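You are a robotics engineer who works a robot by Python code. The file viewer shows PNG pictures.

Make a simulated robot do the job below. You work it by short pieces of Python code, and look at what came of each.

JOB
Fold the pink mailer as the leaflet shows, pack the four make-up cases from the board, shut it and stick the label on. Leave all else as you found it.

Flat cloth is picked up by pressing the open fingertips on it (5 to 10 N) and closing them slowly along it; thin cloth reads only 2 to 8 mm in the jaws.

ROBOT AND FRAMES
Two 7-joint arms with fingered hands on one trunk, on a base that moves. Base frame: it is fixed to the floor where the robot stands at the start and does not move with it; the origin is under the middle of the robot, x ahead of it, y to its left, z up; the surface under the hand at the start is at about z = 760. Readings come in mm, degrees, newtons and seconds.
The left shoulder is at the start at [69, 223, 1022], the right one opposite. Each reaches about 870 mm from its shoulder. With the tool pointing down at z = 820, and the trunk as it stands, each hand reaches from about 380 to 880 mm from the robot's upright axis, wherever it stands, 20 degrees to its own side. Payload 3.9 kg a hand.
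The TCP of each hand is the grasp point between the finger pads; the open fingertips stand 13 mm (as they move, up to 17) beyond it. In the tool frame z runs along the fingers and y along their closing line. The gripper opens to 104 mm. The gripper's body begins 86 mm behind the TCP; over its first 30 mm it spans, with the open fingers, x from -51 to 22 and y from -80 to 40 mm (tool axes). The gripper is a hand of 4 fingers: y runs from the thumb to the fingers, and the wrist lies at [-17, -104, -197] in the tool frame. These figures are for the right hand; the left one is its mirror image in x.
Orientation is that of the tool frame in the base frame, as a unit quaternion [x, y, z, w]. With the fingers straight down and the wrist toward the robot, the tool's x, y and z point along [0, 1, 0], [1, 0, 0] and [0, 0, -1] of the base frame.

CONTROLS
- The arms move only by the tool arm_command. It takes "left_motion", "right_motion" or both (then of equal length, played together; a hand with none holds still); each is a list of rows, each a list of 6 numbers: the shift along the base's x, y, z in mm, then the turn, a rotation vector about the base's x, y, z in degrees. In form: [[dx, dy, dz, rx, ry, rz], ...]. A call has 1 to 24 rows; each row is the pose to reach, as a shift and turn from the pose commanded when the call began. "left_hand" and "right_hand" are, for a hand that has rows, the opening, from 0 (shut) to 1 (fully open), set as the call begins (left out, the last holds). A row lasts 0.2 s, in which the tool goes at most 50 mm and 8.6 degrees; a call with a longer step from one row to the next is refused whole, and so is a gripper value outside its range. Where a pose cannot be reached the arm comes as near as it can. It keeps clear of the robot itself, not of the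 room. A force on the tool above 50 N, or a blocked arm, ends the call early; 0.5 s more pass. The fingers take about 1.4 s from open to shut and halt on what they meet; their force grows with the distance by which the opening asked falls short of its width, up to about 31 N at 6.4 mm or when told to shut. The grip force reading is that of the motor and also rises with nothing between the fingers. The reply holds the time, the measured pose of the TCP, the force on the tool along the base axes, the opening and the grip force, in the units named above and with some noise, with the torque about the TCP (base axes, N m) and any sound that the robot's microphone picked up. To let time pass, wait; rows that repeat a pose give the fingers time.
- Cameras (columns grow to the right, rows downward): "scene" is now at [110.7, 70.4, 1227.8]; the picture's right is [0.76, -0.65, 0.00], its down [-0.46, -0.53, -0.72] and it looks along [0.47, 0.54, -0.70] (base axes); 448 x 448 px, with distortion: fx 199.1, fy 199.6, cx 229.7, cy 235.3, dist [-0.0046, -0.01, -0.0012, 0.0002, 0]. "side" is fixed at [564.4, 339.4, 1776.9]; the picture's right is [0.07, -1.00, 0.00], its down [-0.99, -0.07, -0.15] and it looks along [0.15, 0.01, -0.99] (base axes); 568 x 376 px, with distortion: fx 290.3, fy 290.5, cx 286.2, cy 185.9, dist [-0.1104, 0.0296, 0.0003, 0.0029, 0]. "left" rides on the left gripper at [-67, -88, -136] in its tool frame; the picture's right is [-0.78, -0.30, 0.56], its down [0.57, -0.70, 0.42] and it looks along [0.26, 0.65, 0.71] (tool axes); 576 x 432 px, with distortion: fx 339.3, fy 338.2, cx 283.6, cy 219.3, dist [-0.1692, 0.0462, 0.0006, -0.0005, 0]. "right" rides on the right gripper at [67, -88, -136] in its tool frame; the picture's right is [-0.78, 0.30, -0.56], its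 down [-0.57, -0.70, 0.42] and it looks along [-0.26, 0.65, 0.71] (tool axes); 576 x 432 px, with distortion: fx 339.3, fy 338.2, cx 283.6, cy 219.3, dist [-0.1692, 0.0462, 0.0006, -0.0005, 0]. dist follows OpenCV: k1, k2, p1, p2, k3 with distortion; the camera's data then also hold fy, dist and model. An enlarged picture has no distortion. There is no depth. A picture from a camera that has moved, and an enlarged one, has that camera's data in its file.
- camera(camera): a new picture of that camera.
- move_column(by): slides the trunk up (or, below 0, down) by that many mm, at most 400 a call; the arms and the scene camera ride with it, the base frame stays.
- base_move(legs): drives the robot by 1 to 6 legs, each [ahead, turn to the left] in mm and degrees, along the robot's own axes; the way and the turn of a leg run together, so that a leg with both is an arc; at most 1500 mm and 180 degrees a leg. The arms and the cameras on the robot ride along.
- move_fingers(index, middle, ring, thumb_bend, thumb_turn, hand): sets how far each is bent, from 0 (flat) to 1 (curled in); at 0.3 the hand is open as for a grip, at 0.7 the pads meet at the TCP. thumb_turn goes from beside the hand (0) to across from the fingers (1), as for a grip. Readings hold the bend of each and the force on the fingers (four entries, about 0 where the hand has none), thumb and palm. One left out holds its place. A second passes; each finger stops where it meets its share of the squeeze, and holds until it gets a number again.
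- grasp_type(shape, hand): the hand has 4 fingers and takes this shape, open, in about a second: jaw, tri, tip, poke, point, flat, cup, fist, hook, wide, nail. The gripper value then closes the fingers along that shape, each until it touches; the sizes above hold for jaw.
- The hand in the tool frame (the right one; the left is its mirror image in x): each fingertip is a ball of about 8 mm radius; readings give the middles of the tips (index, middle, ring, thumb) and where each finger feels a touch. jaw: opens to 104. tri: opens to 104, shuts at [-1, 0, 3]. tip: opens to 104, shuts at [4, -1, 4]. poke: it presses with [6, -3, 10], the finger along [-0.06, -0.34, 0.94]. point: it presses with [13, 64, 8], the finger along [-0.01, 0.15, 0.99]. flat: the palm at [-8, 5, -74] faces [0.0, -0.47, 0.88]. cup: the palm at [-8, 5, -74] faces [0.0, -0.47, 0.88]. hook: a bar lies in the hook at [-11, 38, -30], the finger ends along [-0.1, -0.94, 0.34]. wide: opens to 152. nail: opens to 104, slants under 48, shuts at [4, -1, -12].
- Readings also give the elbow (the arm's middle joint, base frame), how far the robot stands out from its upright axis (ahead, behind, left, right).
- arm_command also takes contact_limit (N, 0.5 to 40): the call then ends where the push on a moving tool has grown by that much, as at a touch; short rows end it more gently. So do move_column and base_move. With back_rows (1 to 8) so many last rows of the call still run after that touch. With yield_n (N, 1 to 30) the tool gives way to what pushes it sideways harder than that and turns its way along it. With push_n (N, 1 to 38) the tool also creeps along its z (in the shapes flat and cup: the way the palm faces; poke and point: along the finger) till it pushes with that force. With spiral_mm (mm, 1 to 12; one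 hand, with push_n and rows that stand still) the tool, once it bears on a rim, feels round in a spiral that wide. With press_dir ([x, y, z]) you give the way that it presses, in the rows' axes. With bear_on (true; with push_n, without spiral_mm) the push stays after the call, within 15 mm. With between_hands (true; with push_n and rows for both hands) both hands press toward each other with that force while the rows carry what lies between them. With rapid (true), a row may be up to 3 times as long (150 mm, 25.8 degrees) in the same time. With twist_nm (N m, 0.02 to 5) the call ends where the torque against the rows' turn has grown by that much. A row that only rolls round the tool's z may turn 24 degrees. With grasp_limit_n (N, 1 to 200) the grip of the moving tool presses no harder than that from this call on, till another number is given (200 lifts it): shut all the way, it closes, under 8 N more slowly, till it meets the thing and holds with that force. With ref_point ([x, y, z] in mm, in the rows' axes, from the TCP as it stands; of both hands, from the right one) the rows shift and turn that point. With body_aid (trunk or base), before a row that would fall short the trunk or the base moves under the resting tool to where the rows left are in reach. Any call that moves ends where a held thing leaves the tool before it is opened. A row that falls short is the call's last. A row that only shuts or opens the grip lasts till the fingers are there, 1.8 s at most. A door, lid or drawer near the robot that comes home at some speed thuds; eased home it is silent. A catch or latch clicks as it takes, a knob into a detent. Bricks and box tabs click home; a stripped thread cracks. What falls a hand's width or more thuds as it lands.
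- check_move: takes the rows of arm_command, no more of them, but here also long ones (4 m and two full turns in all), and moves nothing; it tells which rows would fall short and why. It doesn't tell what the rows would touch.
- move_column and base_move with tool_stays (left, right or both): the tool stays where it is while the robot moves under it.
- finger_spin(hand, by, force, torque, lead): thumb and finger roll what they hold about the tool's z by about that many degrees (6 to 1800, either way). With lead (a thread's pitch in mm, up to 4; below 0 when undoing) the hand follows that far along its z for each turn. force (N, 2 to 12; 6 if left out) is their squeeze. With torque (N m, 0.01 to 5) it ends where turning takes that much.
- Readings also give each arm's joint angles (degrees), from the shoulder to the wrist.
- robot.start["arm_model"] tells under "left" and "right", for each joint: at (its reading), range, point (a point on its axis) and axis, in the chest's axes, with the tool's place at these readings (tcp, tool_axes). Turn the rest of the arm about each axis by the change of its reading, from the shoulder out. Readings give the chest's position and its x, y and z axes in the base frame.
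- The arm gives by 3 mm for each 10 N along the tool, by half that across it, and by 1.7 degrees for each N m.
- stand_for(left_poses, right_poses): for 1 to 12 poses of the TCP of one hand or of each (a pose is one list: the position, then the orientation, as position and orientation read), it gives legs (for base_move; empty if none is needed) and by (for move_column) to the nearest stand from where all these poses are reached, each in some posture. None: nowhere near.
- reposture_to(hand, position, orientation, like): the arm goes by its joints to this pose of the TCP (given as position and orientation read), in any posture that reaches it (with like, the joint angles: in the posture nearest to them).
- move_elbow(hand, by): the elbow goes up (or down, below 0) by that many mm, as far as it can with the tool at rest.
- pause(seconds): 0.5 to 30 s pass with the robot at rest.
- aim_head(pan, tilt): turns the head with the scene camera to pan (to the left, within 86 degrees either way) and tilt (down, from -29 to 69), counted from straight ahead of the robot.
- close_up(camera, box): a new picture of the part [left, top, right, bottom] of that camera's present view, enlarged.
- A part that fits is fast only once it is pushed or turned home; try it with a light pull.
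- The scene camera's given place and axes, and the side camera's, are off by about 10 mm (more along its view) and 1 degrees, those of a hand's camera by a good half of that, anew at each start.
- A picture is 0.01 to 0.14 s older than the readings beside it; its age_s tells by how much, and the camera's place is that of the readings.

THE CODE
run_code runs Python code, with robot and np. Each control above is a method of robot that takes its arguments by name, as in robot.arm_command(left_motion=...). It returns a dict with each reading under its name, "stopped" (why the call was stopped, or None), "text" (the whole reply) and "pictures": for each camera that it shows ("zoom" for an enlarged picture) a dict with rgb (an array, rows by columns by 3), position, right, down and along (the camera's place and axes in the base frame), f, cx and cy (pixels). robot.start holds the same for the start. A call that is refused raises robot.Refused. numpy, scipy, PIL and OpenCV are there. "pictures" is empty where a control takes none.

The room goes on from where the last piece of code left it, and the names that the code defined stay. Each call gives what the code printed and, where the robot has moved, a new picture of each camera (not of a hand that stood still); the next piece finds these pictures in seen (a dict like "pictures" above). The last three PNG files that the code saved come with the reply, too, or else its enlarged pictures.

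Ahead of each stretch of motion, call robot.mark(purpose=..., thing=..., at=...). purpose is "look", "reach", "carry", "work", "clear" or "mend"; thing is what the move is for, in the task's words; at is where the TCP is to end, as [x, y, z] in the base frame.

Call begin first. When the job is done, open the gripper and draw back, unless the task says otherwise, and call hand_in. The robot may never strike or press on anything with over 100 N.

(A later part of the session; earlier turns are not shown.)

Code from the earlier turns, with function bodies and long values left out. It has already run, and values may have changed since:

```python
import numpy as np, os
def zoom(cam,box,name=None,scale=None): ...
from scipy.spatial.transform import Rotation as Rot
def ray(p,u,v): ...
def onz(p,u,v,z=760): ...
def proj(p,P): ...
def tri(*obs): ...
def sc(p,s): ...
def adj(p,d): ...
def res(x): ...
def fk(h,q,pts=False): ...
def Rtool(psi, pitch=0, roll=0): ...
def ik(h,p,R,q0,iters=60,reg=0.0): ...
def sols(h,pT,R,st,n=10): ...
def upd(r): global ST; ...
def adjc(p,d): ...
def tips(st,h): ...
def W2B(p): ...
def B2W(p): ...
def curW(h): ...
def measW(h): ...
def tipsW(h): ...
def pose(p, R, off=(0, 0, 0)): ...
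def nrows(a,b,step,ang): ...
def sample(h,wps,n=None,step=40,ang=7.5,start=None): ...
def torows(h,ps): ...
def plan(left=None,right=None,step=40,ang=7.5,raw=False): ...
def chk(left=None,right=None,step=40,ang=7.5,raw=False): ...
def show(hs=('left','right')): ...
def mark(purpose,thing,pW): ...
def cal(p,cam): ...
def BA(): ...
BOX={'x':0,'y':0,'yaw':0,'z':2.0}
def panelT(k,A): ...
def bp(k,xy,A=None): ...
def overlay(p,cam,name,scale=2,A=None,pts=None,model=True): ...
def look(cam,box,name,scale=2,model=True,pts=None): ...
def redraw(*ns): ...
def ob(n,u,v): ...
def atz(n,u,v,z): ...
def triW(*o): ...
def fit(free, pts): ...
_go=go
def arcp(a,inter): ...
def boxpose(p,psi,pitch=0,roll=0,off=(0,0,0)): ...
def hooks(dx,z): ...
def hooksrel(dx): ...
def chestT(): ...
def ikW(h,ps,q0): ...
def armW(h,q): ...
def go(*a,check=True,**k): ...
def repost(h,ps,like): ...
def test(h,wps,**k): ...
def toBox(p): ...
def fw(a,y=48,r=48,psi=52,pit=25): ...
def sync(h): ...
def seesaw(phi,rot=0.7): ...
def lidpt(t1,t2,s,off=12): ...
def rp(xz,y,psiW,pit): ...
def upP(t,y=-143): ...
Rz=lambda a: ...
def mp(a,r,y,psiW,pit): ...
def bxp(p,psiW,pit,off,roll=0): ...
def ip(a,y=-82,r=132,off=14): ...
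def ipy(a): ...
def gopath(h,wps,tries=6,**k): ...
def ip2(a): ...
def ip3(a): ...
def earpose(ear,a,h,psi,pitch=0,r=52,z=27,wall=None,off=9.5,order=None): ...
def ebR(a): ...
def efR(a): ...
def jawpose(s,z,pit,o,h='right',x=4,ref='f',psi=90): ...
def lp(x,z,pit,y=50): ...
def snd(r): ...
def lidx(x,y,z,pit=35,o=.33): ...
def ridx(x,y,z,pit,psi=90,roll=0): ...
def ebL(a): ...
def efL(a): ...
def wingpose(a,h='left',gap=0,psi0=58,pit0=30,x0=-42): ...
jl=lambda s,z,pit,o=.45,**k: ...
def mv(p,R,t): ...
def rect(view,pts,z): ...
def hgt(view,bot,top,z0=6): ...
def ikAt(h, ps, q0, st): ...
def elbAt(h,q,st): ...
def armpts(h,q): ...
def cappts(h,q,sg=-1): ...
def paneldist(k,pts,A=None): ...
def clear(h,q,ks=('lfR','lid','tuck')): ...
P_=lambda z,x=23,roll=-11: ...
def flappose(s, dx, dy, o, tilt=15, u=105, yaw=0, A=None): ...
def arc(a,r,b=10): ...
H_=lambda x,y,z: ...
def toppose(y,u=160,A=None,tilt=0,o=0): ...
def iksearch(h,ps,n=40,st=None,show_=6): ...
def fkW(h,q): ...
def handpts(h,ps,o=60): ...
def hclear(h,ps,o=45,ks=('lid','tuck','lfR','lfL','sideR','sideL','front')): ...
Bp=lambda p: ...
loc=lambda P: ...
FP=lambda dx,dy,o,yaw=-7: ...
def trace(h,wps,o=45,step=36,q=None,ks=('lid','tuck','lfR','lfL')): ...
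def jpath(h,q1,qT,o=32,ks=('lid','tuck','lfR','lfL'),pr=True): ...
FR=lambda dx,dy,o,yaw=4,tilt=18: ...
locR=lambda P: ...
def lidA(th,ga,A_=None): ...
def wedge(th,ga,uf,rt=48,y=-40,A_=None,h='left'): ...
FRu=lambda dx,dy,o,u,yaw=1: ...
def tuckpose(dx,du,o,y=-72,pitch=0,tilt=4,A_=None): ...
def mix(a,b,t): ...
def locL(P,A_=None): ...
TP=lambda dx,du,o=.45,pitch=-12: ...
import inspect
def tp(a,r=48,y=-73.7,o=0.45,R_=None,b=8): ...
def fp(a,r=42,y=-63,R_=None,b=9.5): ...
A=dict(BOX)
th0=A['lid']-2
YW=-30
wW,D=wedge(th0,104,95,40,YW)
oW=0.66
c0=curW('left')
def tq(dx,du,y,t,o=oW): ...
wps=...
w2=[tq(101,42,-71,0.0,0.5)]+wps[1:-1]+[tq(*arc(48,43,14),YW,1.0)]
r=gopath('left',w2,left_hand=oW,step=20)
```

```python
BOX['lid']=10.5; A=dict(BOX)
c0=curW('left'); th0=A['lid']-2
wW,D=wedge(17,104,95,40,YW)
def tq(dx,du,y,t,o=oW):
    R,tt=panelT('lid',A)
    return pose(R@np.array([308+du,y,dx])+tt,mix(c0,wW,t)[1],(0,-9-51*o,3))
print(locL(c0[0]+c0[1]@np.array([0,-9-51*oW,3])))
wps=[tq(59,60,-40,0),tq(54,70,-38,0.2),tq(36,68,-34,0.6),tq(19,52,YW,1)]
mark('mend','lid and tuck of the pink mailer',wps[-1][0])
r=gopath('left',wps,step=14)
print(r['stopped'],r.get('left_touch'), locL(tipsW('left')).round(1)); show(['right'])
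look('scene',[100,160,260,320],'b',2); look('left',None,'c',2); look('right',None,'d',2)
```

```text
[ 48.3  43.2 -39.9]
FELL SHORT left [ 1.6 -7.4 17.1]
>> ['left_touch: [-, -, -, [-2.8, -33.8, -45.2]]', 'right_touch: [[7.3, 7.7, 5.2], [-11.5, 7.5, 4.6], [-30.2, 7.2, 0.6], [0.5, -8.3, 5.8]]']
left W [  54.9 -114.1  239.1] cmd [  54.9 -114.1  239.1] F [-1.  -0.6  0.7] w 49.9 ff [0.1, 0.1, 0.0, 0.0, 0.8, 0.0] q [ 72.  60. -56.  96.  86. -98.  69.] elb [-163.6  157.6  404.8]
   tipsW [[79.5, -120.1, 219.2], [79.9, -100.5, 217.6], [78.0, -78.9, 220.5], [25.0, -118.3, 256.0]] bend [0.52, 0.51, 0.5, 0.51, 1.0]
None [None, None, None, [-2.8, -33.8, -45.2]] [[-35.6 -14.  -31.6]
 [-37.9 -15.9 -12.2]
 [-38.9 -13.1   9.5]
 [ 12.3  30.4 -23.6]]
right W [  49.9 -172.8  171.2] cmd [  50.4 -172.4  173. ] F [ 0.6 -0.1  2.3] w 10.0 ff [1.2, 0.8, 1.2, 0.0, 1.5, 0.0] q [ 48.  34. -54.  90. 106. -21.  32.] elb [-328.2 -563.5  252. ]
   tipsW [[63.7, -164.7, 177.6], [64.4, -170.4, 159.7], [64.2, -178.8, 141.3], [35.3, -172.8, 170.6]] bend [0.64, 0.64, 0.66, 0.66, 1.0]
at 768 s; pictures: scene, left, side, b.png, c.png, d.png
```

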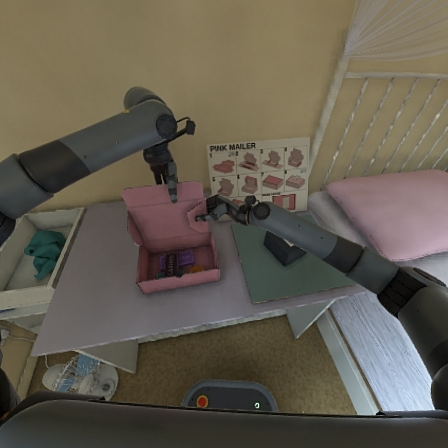

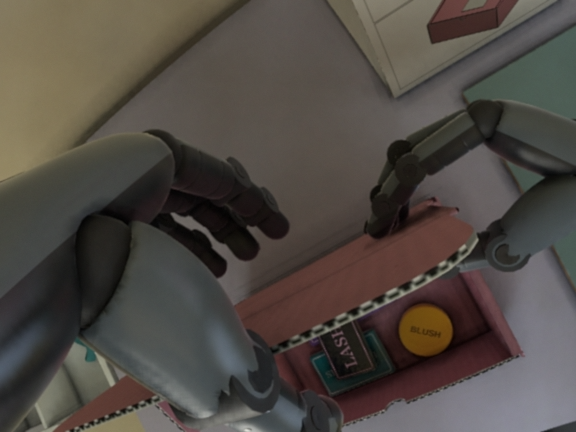

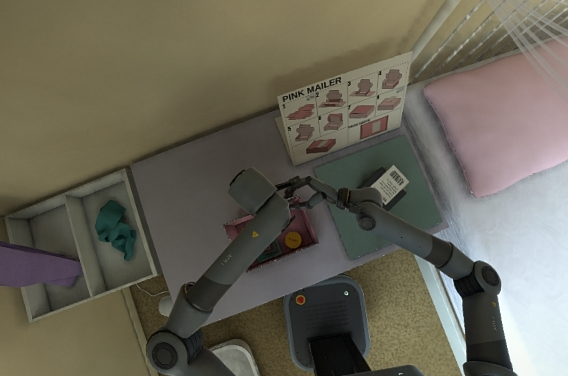

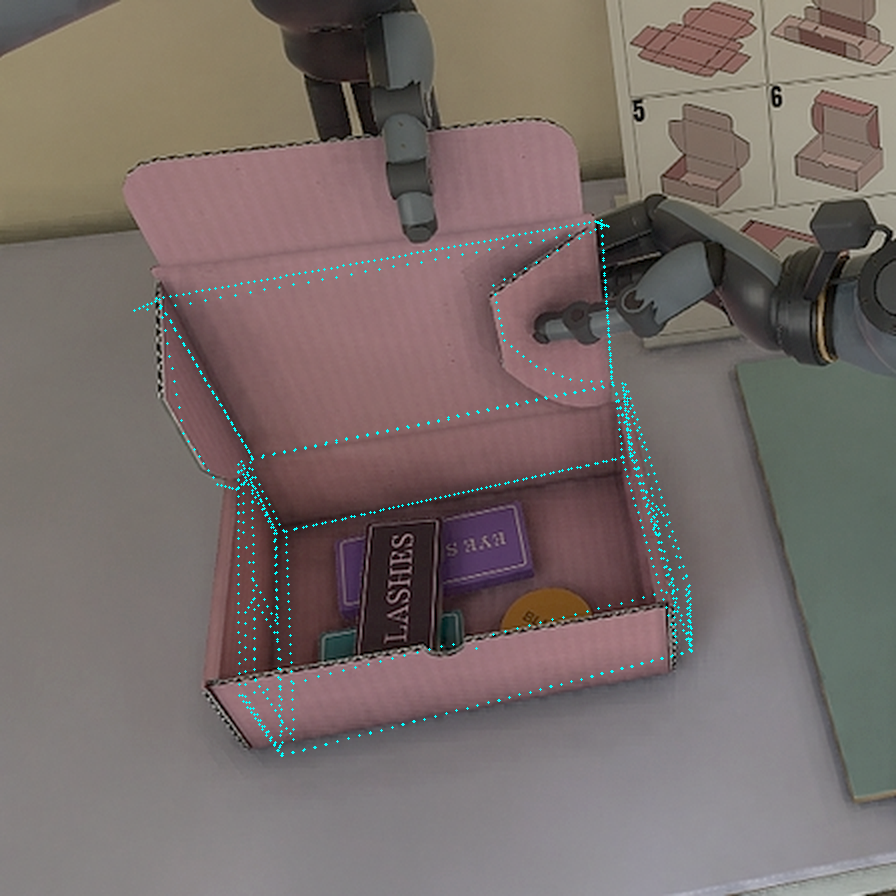

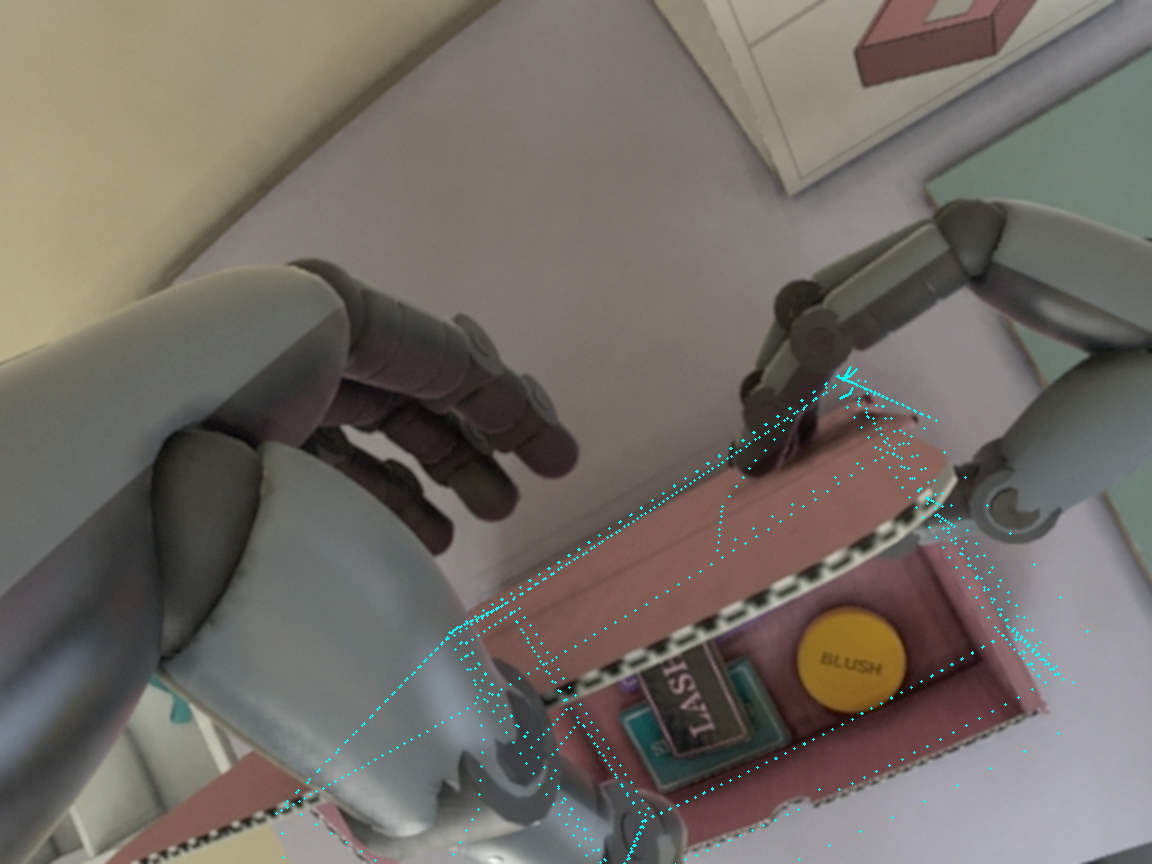

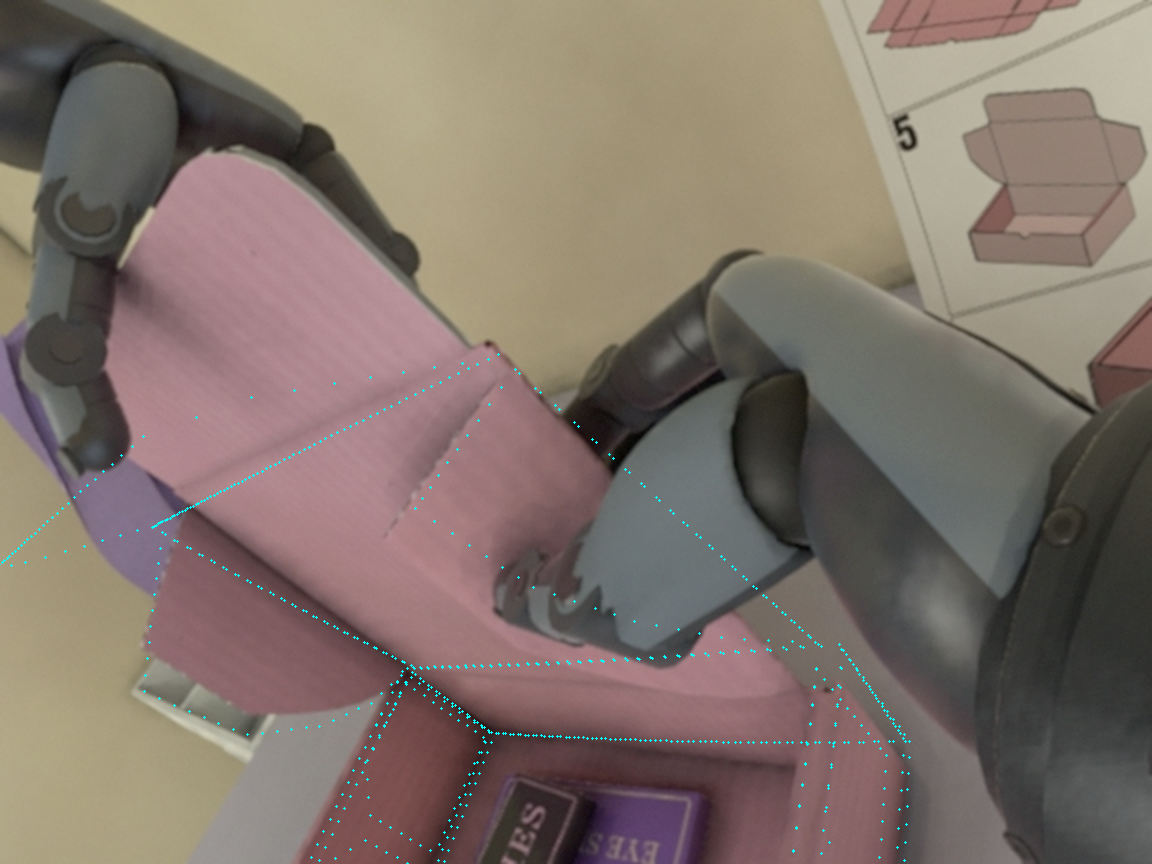

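```python
src=inspect.getsource(_go).replace("def go(","def _go(").replace("CMD[h]=m if (soft or far) else (W2B(p),WR@R)","CMD[h]=m if (soft or (far and np.linalg.norm(r[h+'_contact_force'])<6)) else (W2B(p),WR@R)")
exec(src)
BOX['tuck']=-8
fit(['x','y','yaw','lid','tuck'],[('d',488,345,'lid',(308,-113)),('d',143,652,'lfL',(278,176)),('d',258,711,'lfL',(228,176)),('b',207,686,'front',(-152,122)),('b',668,604,'front',(-152,-122)),('b',153,270,'lid',(308,113)),('b',596,215,'lid',(308,-113)),('d',205,153,'tuck',(372,-96)),('b',140,164,'tuck',(372,96)),('b',550,120,'tuck',(372,-96))])
A=dict(BOX); print(locL(tipsW('left')).round(1)); print(locL(tipsW('right')).round(1))
c0=curW('left'); Rf=Rz(A['yaw'])@Rtool(0,-8)
oF=0.45; MIDo=np.array([10.5,8+52*oF,3.5])
def fq(dx,du,y,t):
    R,tt=panelT('lid',A)
    return pose(R@np.array([308+du,y,dx])+tt,mix(c0,(c0[0],Rf),t)[1],MIDo)
def tipsL(w,o): return locL(np.array([w[0]+w[1]@np.array(v) for v in ([-10,8+52*o,3.5],[11,8+52*o,4],[33,8+52*o,0],[0,-9-51*o,2])]),A).round().astype(int).tolist()
wps=[fq(-20,0,-25,0.1),fq(-17,22,-45,0.3),fq(-12,38,-60,0.5)]+[fq(*arc(a,40,9.5),-60,t) for a,t in((20,0.7),(35,0.85),(50,1),(65,1))]
for w in wps: print(tipsL(w,oF))
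print(test('left',wps))
```

```text
{'x': -22.2, 'y': -92.2, 'yaw': 2.1, 'lid': 6.6, 'tuck': -2.5} res mm [1.3 3.7 6.  2.3 0.8 1.6 1.7 2.  1.9 0.8]
[[-29.  -12.1 -31.6]
 [-30.  -13.8 -12. ]
 [-29.1 -10.8   9.6]
 [ 22.2  28.9 -27.8]]
[[ -8.3 -52.2 -75.6]
 [ -7.3 -70.  -81.3]
 [ -5.4 -88.4 -89.8]
 [ 20.8 -56.9 -82.7]]
[[-22, 0, -45], [-20, 0, -25], [-20, 3, -2], [30, 38, -40]]
[[-18, 22, -65], [-17, 22, -45], [-17, 25, -22], [36, 55, -59]]
[[-13, 38, -80], [-12, 38, -60], [-12, 41, -37], [44, 66, -73]]
[[4, 41, -80], [5, 40, -60], [4, 44, -37], [63, 64, -72]]
[[15, 38, -80], [15, 38, -60], [14, 42, -37], [75, 58, -71]]
[[25, 33, -81], [25, 33, -60], [24, 36, -38], [86, 48, -70]]
[[32, 26, -81], [32, 25, -60], [31, 29, -38], [94, 41, -70]]
every row is in reach
at 768 s; pictures: scene, side
```

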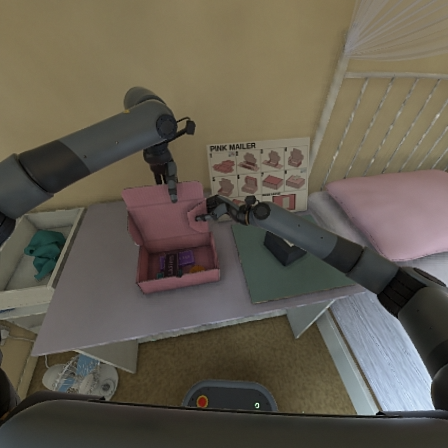

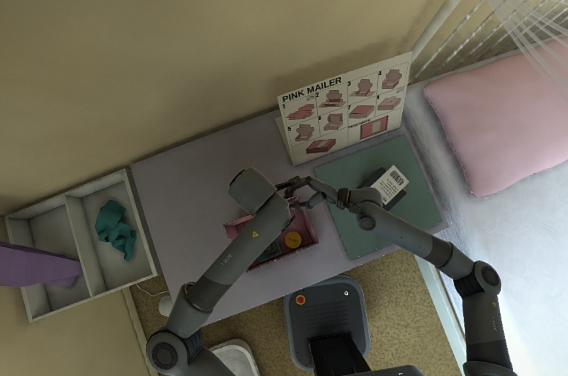

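```python
wps=[fq(-16,0,-25,0.1),fq(-13,20,-45,0.3),fq(-10,36,-60,0.5)]+[fq(*(np.array(arc(a,40,9.5))+[s,0]),-60,t) for a,t,s in((20,0.7,1),(35,0.85,3),(50,1,5),(65,1,7),(78,1,9),(78,1,9))]
mark('mend','tuck of the pink mailer',wps[-1][0])
r=go(left=wps,right=[curW('right')],raw=True,left_hand=oF,right_hand=0.03)
print(r['stopped'],r.get('left_touch'), locL(tipsW('left')).round(1))
BOX['tuck']=75
look('side',[200,160,380,290],'a',1.5); look('right',None,'d',2)
```

```text
>> ['left_touch: [[-13.9, 33.8, 13.0], [7.4, 28.0, 12.7], -, -]', 'right_touch: [[6.0, 1.0, 3.6], [-11.8, 3.6, 2.5], [-30.5, 6.3, 1.6], [0.4, -6.1, 3.3]]']
left W [ -28.1 -164.2  254.3] cmd [ -26.9 -162.9  250.6] F [ 0.2 -0.1  3.1] w 47.9 ff [3.2, 0.5, 0.1, 0.1, 0.0, 0.0] q [ 70.  68. -60. 132.  64. -93.  91.] elb [-186.9  192.2  415.6]
   tipsW [[3.7, -172.9, 246.3], [1.1, -153.1, 247.0], [2.4, -131.6, 248.8], [-59.3, -164.8, 254.7]] bend [0.51, 0.53, 0.52, 0.51, 1.0]
right W [  49.7 -172.5  170.2] cmd [  50.4 -172.4  173. ] F [-3.7  0.4 -1.1] w 7.5 ff [1.6, 1.4, 3.9, 0.0, 9.9, 0.1] q [ 48.  34. -54.  91. 106. -21.  32.] elb [-328.9 -564.7  250.9]
   tipsW [[57.1, -167.2, 176.0], [60.3, -171.1, 159.2], [64.1, -177.9, 140.7], [37.1, -173.2, 168.1]] bend [0.7, 0.69, 0.66, 0.67, 1.0]
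None [[-13.9, 33.8, 13.0], [7.4, 28.0, 12.7], None, None] [[ 46.3  21.1 -81.6]
 [ 48.1  22.  -61.7]
 [ 45.9  23.6 -40.3]
 [108.   34.5 -71.2]]
at 770 s; pictures: scene, right, left, side, a.png, d.png
```

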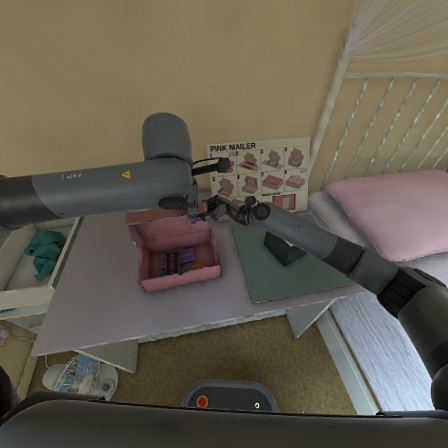

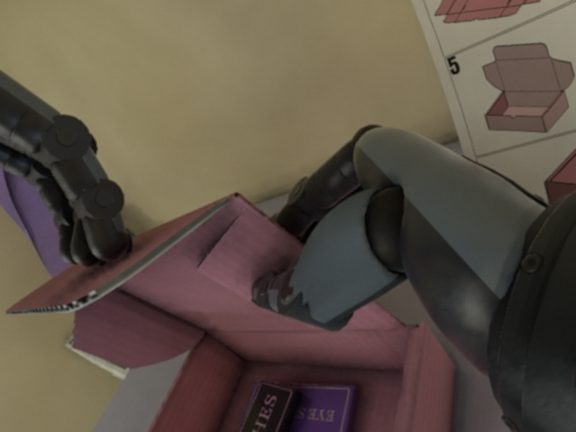

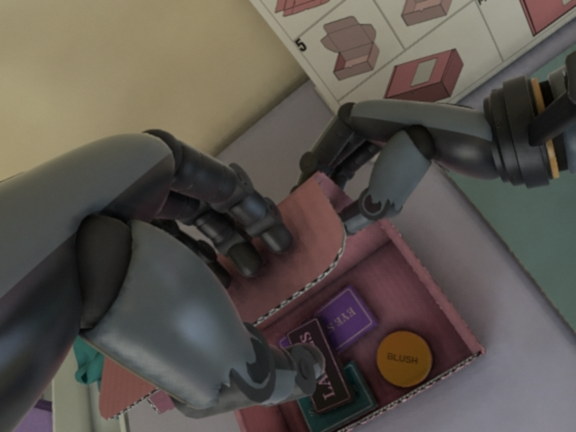

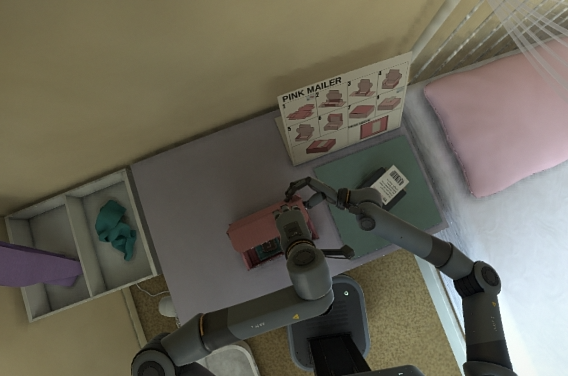

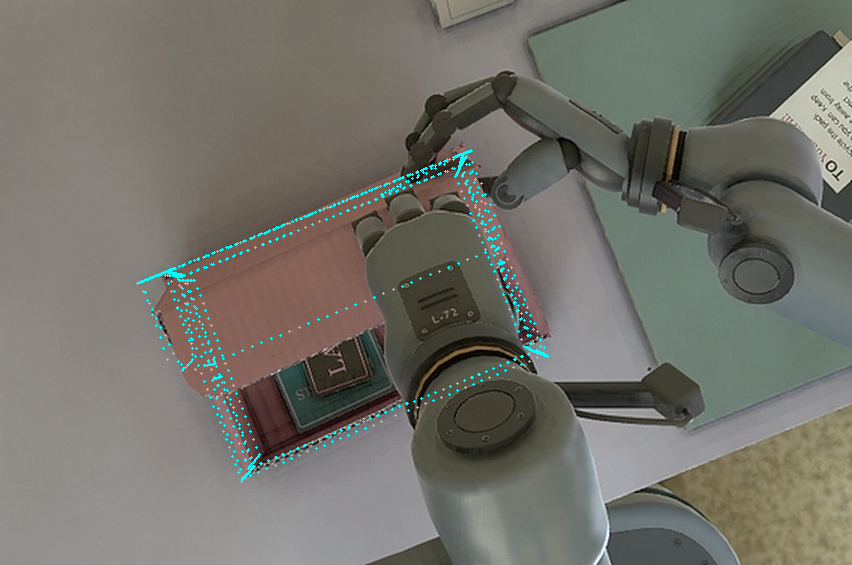

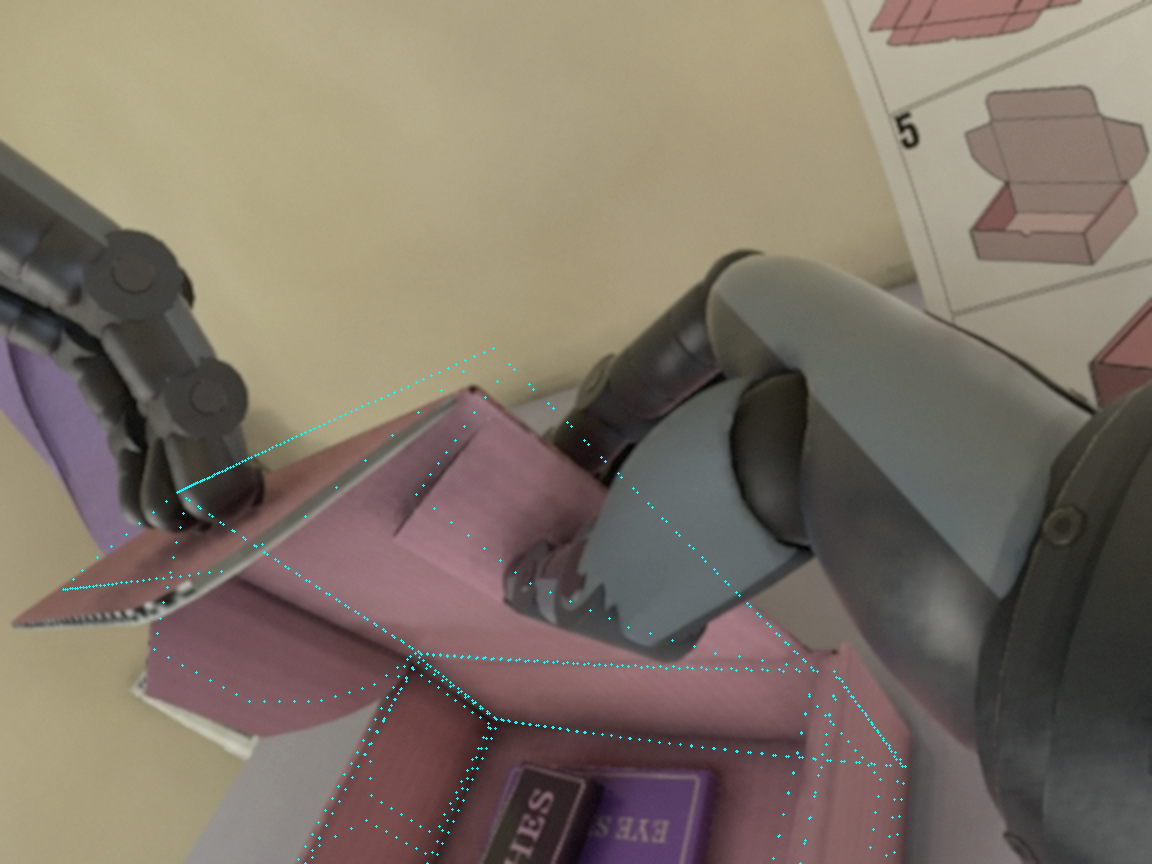

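```python
fit(['x','y','yaw','lid','tuck'],[('d',472,388,'lid',(308,-113)),('d',147,696,'lfL',(278,176)),('d',257,735,'lfL',(228,176)),('d',13,625,'tuck',(372,96)),('d',160,605,'tuck',(372,-96)),('a',248,474,'front',(-152,122)),('a',550,334,'front',(-152,-122)),('a',156,310,'lid',(308,113)),('a',218,395,'tuck',(372,96))])
A=dict(BOX); print(locL(tipsW('left')).round(1)); sync('left')
c0=curW('left'); Rf=Rz(A['yaw']+1)@Rtool(0,-2)
wps=[fq(*(np.array(arc(a,40,9.5))+[s,-s*0.2]),-61,t) for a,t,s in((74,0.3,0),(85,0.6,1),(96,0.9,2),(106,1,3),(114,1,3),(114,1,3))]
for w in wps: print(tipsL(w,oF))
mark('work','tuck of the pink mailer',wps[-1][0])
r=go(left=wps,raw=True,left_hand=oF)
print(r['stopped'],r.get('left_touch'), locL(tipsW('left')).round(1)); show(['right'])
BOX['tuck']=110
look('side',[200,160,380,290],'a',1.5); look('right',None,'d',2)
```

```text
{'x': -17.2, 'y': -96.8, 'yaw': 4.8, 'lid': 14.7, 'tuck': 59.4} res mm [2.9 3.3 1.7 1.5 0.8 2.9 1.8 2.7 3.2]
[[ 29.4  27.8 -77.6]
 [ 30.1  28.7 -57.6]
 [ 26.7  29.8 -36.4]
 [ 88.1  49.6 -64.3]]
[[36, 20, -81], [36, 20, -60], [34, 23, -39], [96, 42, -70]]
[[40, 13, -81], [40, 12, -60], [39, 16, -39], [100, 33, -71]]
[[43, 5, -81], [43, 4, -61], [42, 8, -39], [103, 23, -72]]
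[[44, -3, -81], [44, -3, -61], [44, 1, -39], [105, 15, -73]]
[[43, -8, -81], [44, -9, -61], [43, -5, -39], [104, 9, -73]]
[[43, -8, -81], [44, -9, -61], [43, -5, -39], [104, 9, -73]]
>> ['left_touch: [[-4.8, 31.6, 12.9], [10.8, 49.4, 0.0], -, -]', 'right_touch: [[5.8, 2.1, 3.6], [-12.2, 4.2, 3.4], [-31.4, 7.9, 0.7], [1.0, -5.8, 1.7]]']
left W [ -33.1 -170.2  215.3] cmd [ -33.5 -170.5  212.7] F [-1.8  1.1  5. ] w 46.7 ff [3.2, 1.4, 0.0, 0.1, 0.1, 0.0] q [ 67.  65. -66. 135.  51. -94. 100.] elb [-182.4  186.2  395.3]
   tipsW [[-2.7, -175.9, 210.6], [-3.2, -155.8, 210.3], [-4.7, -135.5, 212.9], [-64.1, -173.0, 212.8]] bend [0.53, 0.52, 0.52, 0.51, 1.0]
None [[-4.8, 31.6, 12.9], [10.8, 49.4, 0.0], None, None] [[ 43.7  -5.6 -80.1]
 [ 42.6  -6.2 -59.9]
 [ 41.8  -3.7 -39.6]
 [102.7   9.9 -72. ]]
right W [  49.9 -172.5  171.1] cmd [  50.4 -172.4  173. ] F [ 1.6  0.4 -0.1] w 8.6 ff [2.1, 2.6, 4.6, 0.0, 8.7, 0.1] q [ 48.  34. -54.  90. 106. -21.  31.] elb [-327.3 -564.6  249.3]
   tipsW [[57.3, -167.2, 176.9], [60.5, -171.1, 160.1], [63.8, -178.1, 141.3], [38.8, -171.8, 168.8]] bend [0.7, 0.68, 0.66, 0.67, 1.0]
at 772 s; pictures: scene, left, side, a.png, d.png
```

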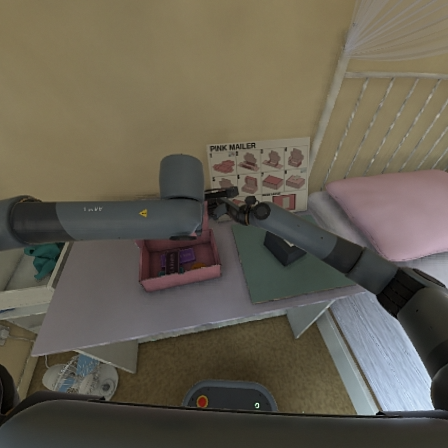

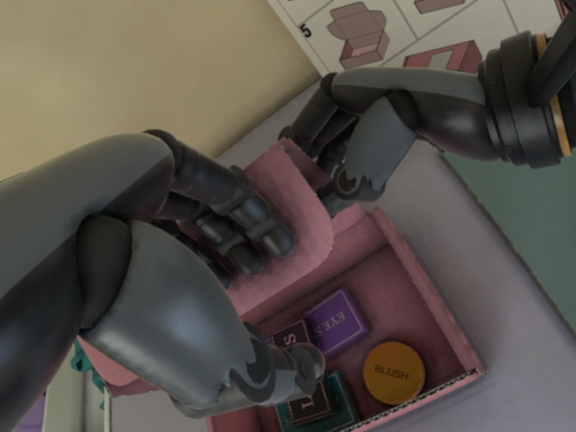

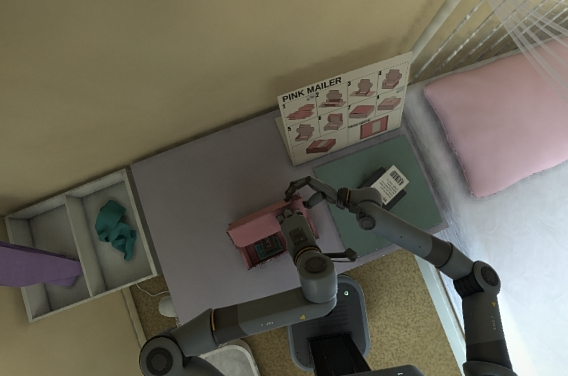

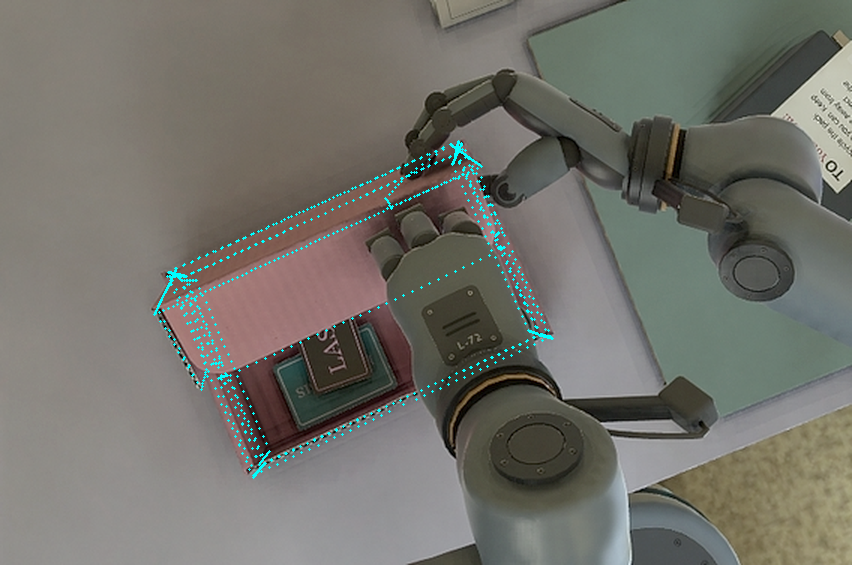

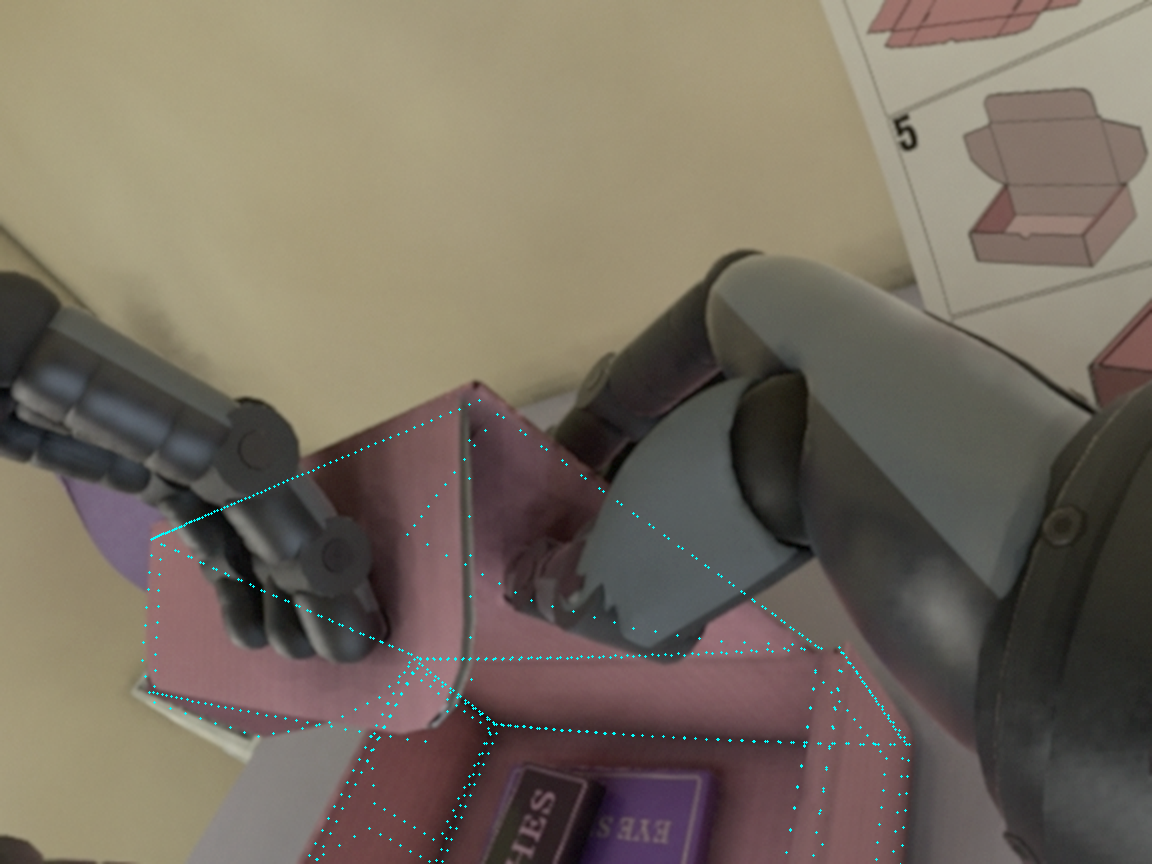

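```python
BOX['lid']=13.5; A=dict(BOX)
upd(robot.pause(seconds=1.0))
c0=curW('left'); wW,D=wedge(14,104,95,40,YW)
def tq(dx,du,y,t,o):
    R,tt=panelT('lid',A)
    return pose(R@np.array([308+du,y,dx])+tt,mix(c0,wW,t)[1],(0,-9-51*o,3))
w1=[tq(102,26,-72,0,oF),tq(96,46,-72,0,oF),tq(85,64,-68,0.05,oF),tq(66,76,-60,0.12,oF)]
w2=[tq(45,79,-50,0.3,0.55),tq(26,75,-40,0.55,0.62),tq(17,62,YW,0.85,oW)]
for w in w1: print(tipsL(w,oF))
for w in w2: print(tipsL(w,oW))
mark('reach','lid and tuck of the pink mailer',w2[-1][0])
r=gopath('left',w1,step=20,left_hand=oF)
r=gopath('left',w2,step=14,left_hand=oW)
print(r['stopped'],r.get('left_touch'), locL(tipsW('left')).round(1)); show(['right'])
BOX['tuck']=55
look('scene',[100,160,260,320],'b',2); look('left',None,'c',2); look('right',None,'d',2)
```

```text
[[40, 11, -81], [41, 10, -60], [40, 14, -38], [102, 27, -72]]
[[34, 31, -81], [35, 30, -60], [34, 34, -38], [96, 47, -72]]
[[24, 47, -77], [24, 47, -56], [24, 50, -34], [85, 65, -68]]
[[6, 56, -69], [6, 56, -48], [5, 60, -26], [66, 77, -60]]
[[-28, 47, -59], [-27, 47, -38], [-29, 50, -16], [50, 82, -50]]
[[-44, 31, -49], [-44, 31, -28], [-46, 34, -6], [27, 77, -40]]
[[-46, 5, -40], [-46, 5, -19], [-48, 8, 3], [16, 63, -30]]
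>> ['right_touch: [[6.6, 3.3, 4.1], [-10.8, 4.9, 3.5], [-30.7, 4.7, 0.0], [2.3, -4.1, 2.2]]']
left W [  -5.9 -154.4  287.8] cmd [  -5.9 -154.4  287.8] F [ 0.5 -0.4  0.1] w 47.4 ff [0.0, 0.0, 0.1, 0.0, 0.0, 0.1] q [ 74.  68. -57. 128.  68. -96.  90.] elb [-184.   186.2  427.9]
   tipsW [[25.1, -160.6, 279.4], [23.6, -140.0, 280.2], [22.3, -119.8, 282.7], [-37.0, -157.1, 287.9]] bend [0.52, 0.52, 0.52, 0.51, 1.0]
>> ['right_touch: [[7.0, 4.1, 4.4], [-11.3, 4.2, 3.4], [-30.2, 5.4, 0.2], [1.3, -3.9, 2.1]]']
left W [  47.  -121.3  262.5] cmd [  47.  -121.3  262.5] F [-0.6  0.5 -0.3] w 67.5 ff [0.1, 0.0, 0.0, 0.1, 0.1, 0.0] q [ 74.  62. -56. 100.  86. -98.  69.] elb [-168.5  161.5  419. ]
   tipsW [[82.6, -129.4, 238.0], [80.3, -107.5, 238.0], [80.2, -84.9, 240.3], [8.8, -125.0, 281.5]] bend [0.43, 0.44, 0.43, 0.45, 0.99]
None None [[-45.8   2.6 -40.8]
 [-45.3   2.6 -18.8]
 [-47.6   4.6   3.7]
 [ 17.2  59.8 -30.2]]
right W [  49.8 -171.8  170.7] cmd [  50.4 -172.4  173. ] F [ 0.8 -0.9  0.1] w 8.6 ff [3.5, 3.3, 1.5, 0.0, 7.9, 0.0] q [ 48.  35. -54.  91. 106. -21.  32.] elb [-322.4 -568.1  250.6]
   tipsW [[59.1, -165.4, 178.0], [59.5, -171.5, 159.5], [62.1, -179.9, 142.6], [40.2, -170.2, 171.3]] bend [0.7, 0.69, 0.69, 0.67, 1.0]
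at 776 s; pictures: scene, left, side, b.png, c.png, d.png
```

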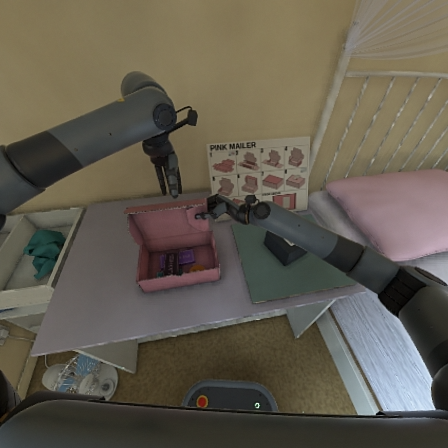

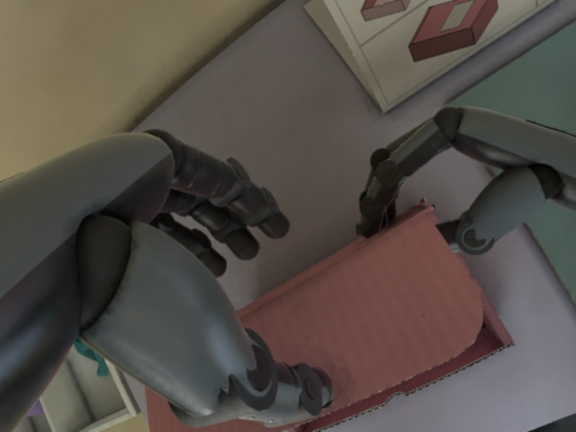

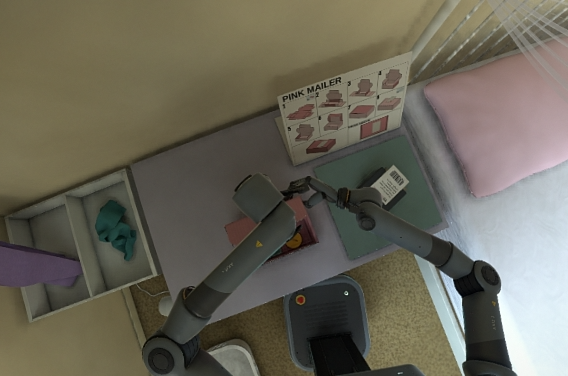

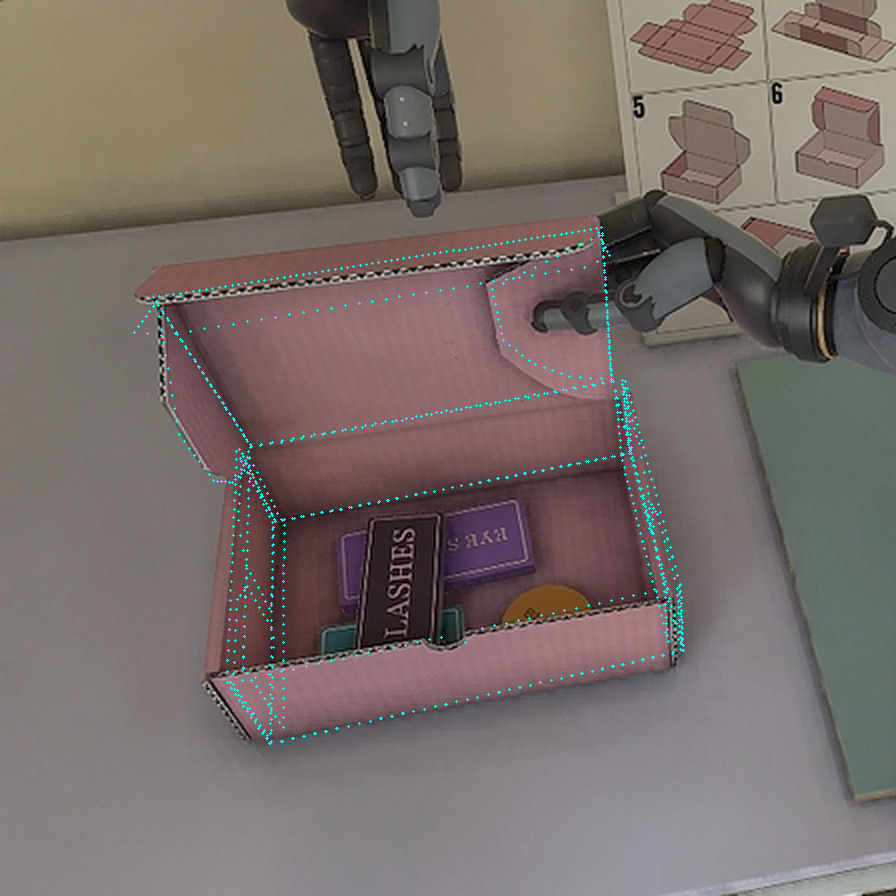

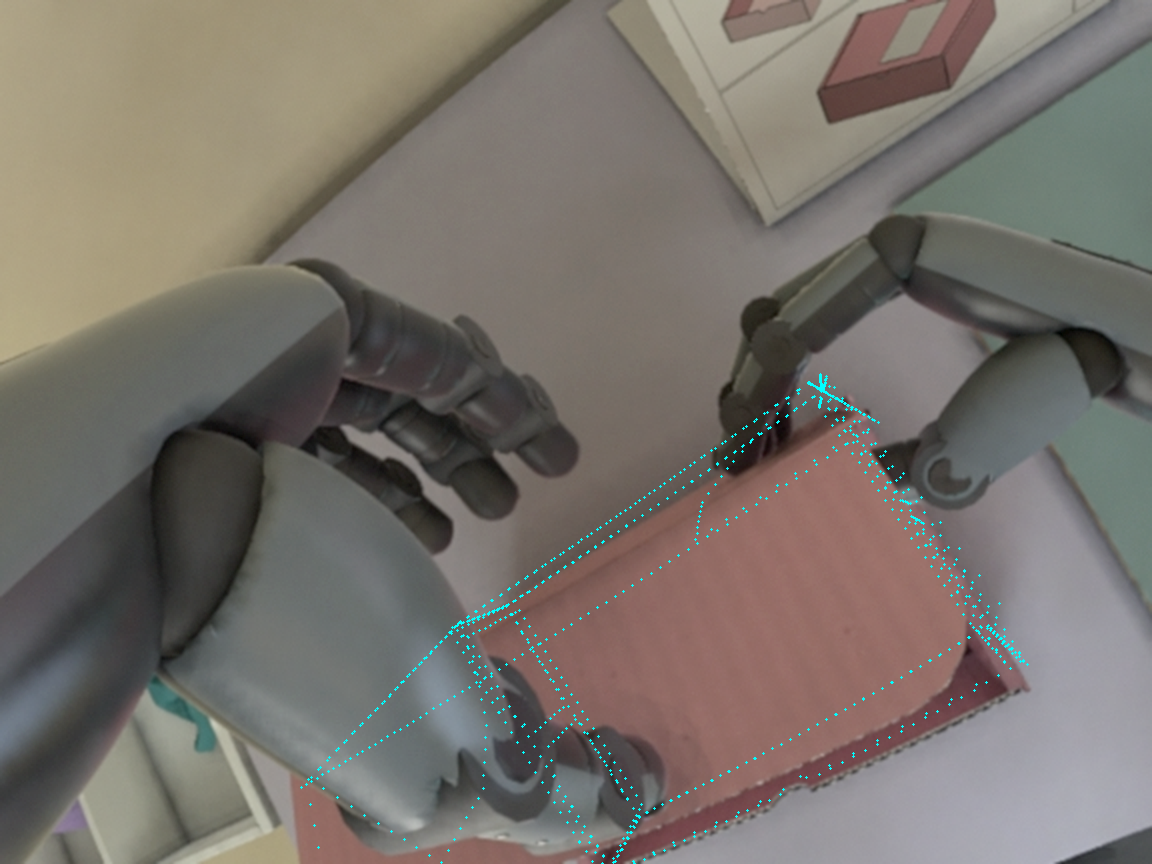

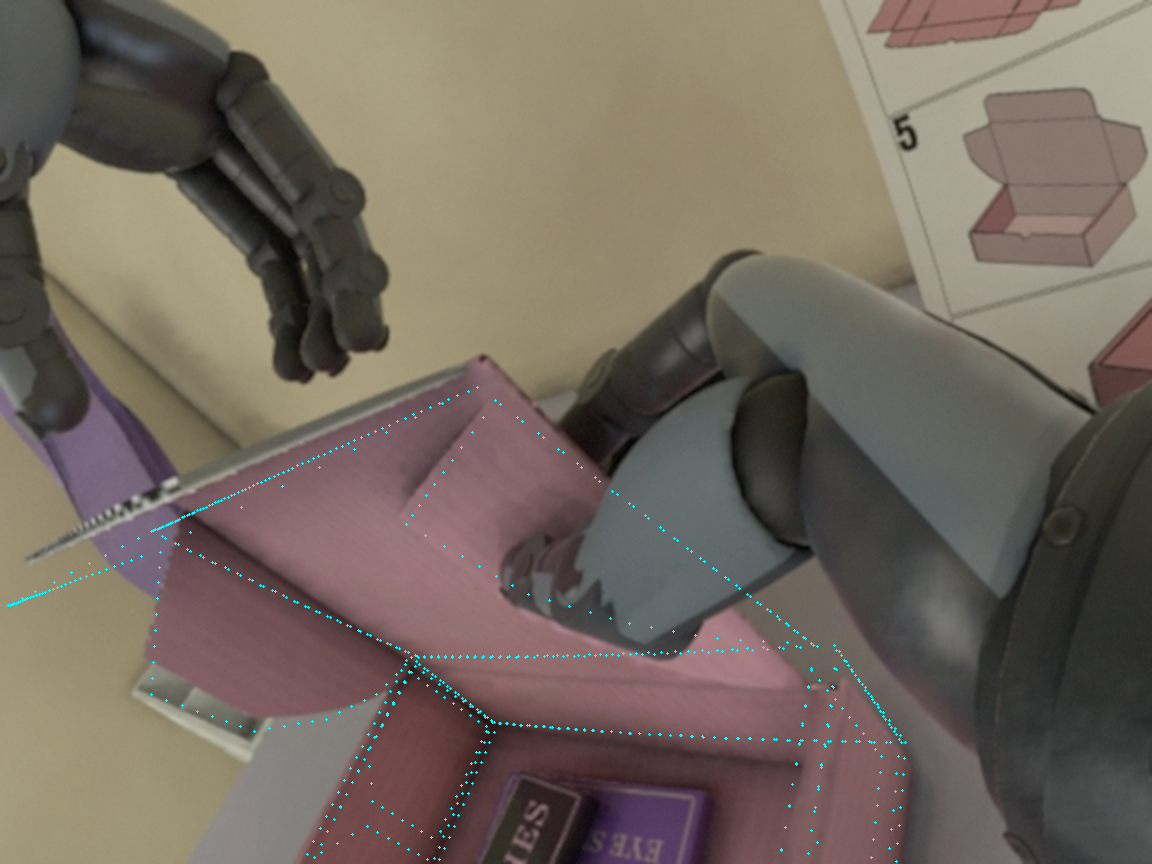

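```python
fit(['x','y','yaw','lid','tuck'],[('d',483,357,'lid',(308,-113)),('d',144,657,'lfL',(278,176)),('d',258,714,'lfL',(228,176)),('d',28,560,'tuck',(372,96)),('d',175,487,'tuck',(372,-96)),('b',207,679,'front',(-152,122)),('b',668,600,'front',(-152,-122)),('b',153,270,'lid',(308,113)),('b',598,216,'lid',(308,-113)),('b',152,299,'tuck',(372,96)),('b',575,247,'tuck',(372,-96))])
A=dict(BOX); print(locL(tipsW('left')).round(1)); print(locL(tipsW('right')).round(1))
c0=curW('left'); wW,D=wedge(13,104,95,40,YW); wW=(wW[0],Rz(1.5)@wW[1])
YW=-32
wps=[tq(*(np.array(arc(a,39,b))+[s,0]),YW,t,oW) for a,b,s,t in((58,22,0,0.5),(58,13,0,1),(62,9.5,0,1),(70,9.5,2,1),(78,9.5,4,1),(86,9.5,5,1),(86,9.5,5,1))]
for w in wps: print(tipsL(w,oW))
print(test('left',wps))
```

```text
{'x': -20.0, 'y': -93.3, 'yaw': 2.3, 'lid': 7.9, 'tuck': 57.9} res mm [0.3 3.5 5.5 0.8 4.1 3.  1.7 0.9 0.6 1.2 1.1]
[[-34.6   5.9 -40.1]
 [-33.2   5.9 -18.2]
 [-34.3   8.2   4.4]
 [ 34.1  56.7 -32.8]]
[[ -3.7 -51.3 -75.2]
 [ -1.9 -69.7 -81.3]
 [ -2.4 -86.7 -89.8]
 [ 16.  -56.  -79.3]]
[[-45, -15, -39], [-43, -15, -19], [-45, -12, 4], [21, 40, -32]]
[[-37, -26, -40], [-36, -26, -19], [-38, -23, 3], [26, 32, -32]]
[[-33, -31, -40], [-32, -31, -19], [-34, -28, 3], [29, 27, -32]]
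[[-28, -35, -40], [-27, -35, -19], [-29, -32, 3], [35, 23, -32]]
[[-23, -40, -40], [-22, -40, -19], [-24, -37, 3], [40, 18, -32]]
[[-20, -45, -40], [-19, -45, -19], [-21, -42, 3], [43, 13, -32]]
[[-20, -45, -40], [-19, -45, -19], [-21, -42, 3], [43, 13, -32]]
every row is in reach
at 776 s; pictures: scene, side
```

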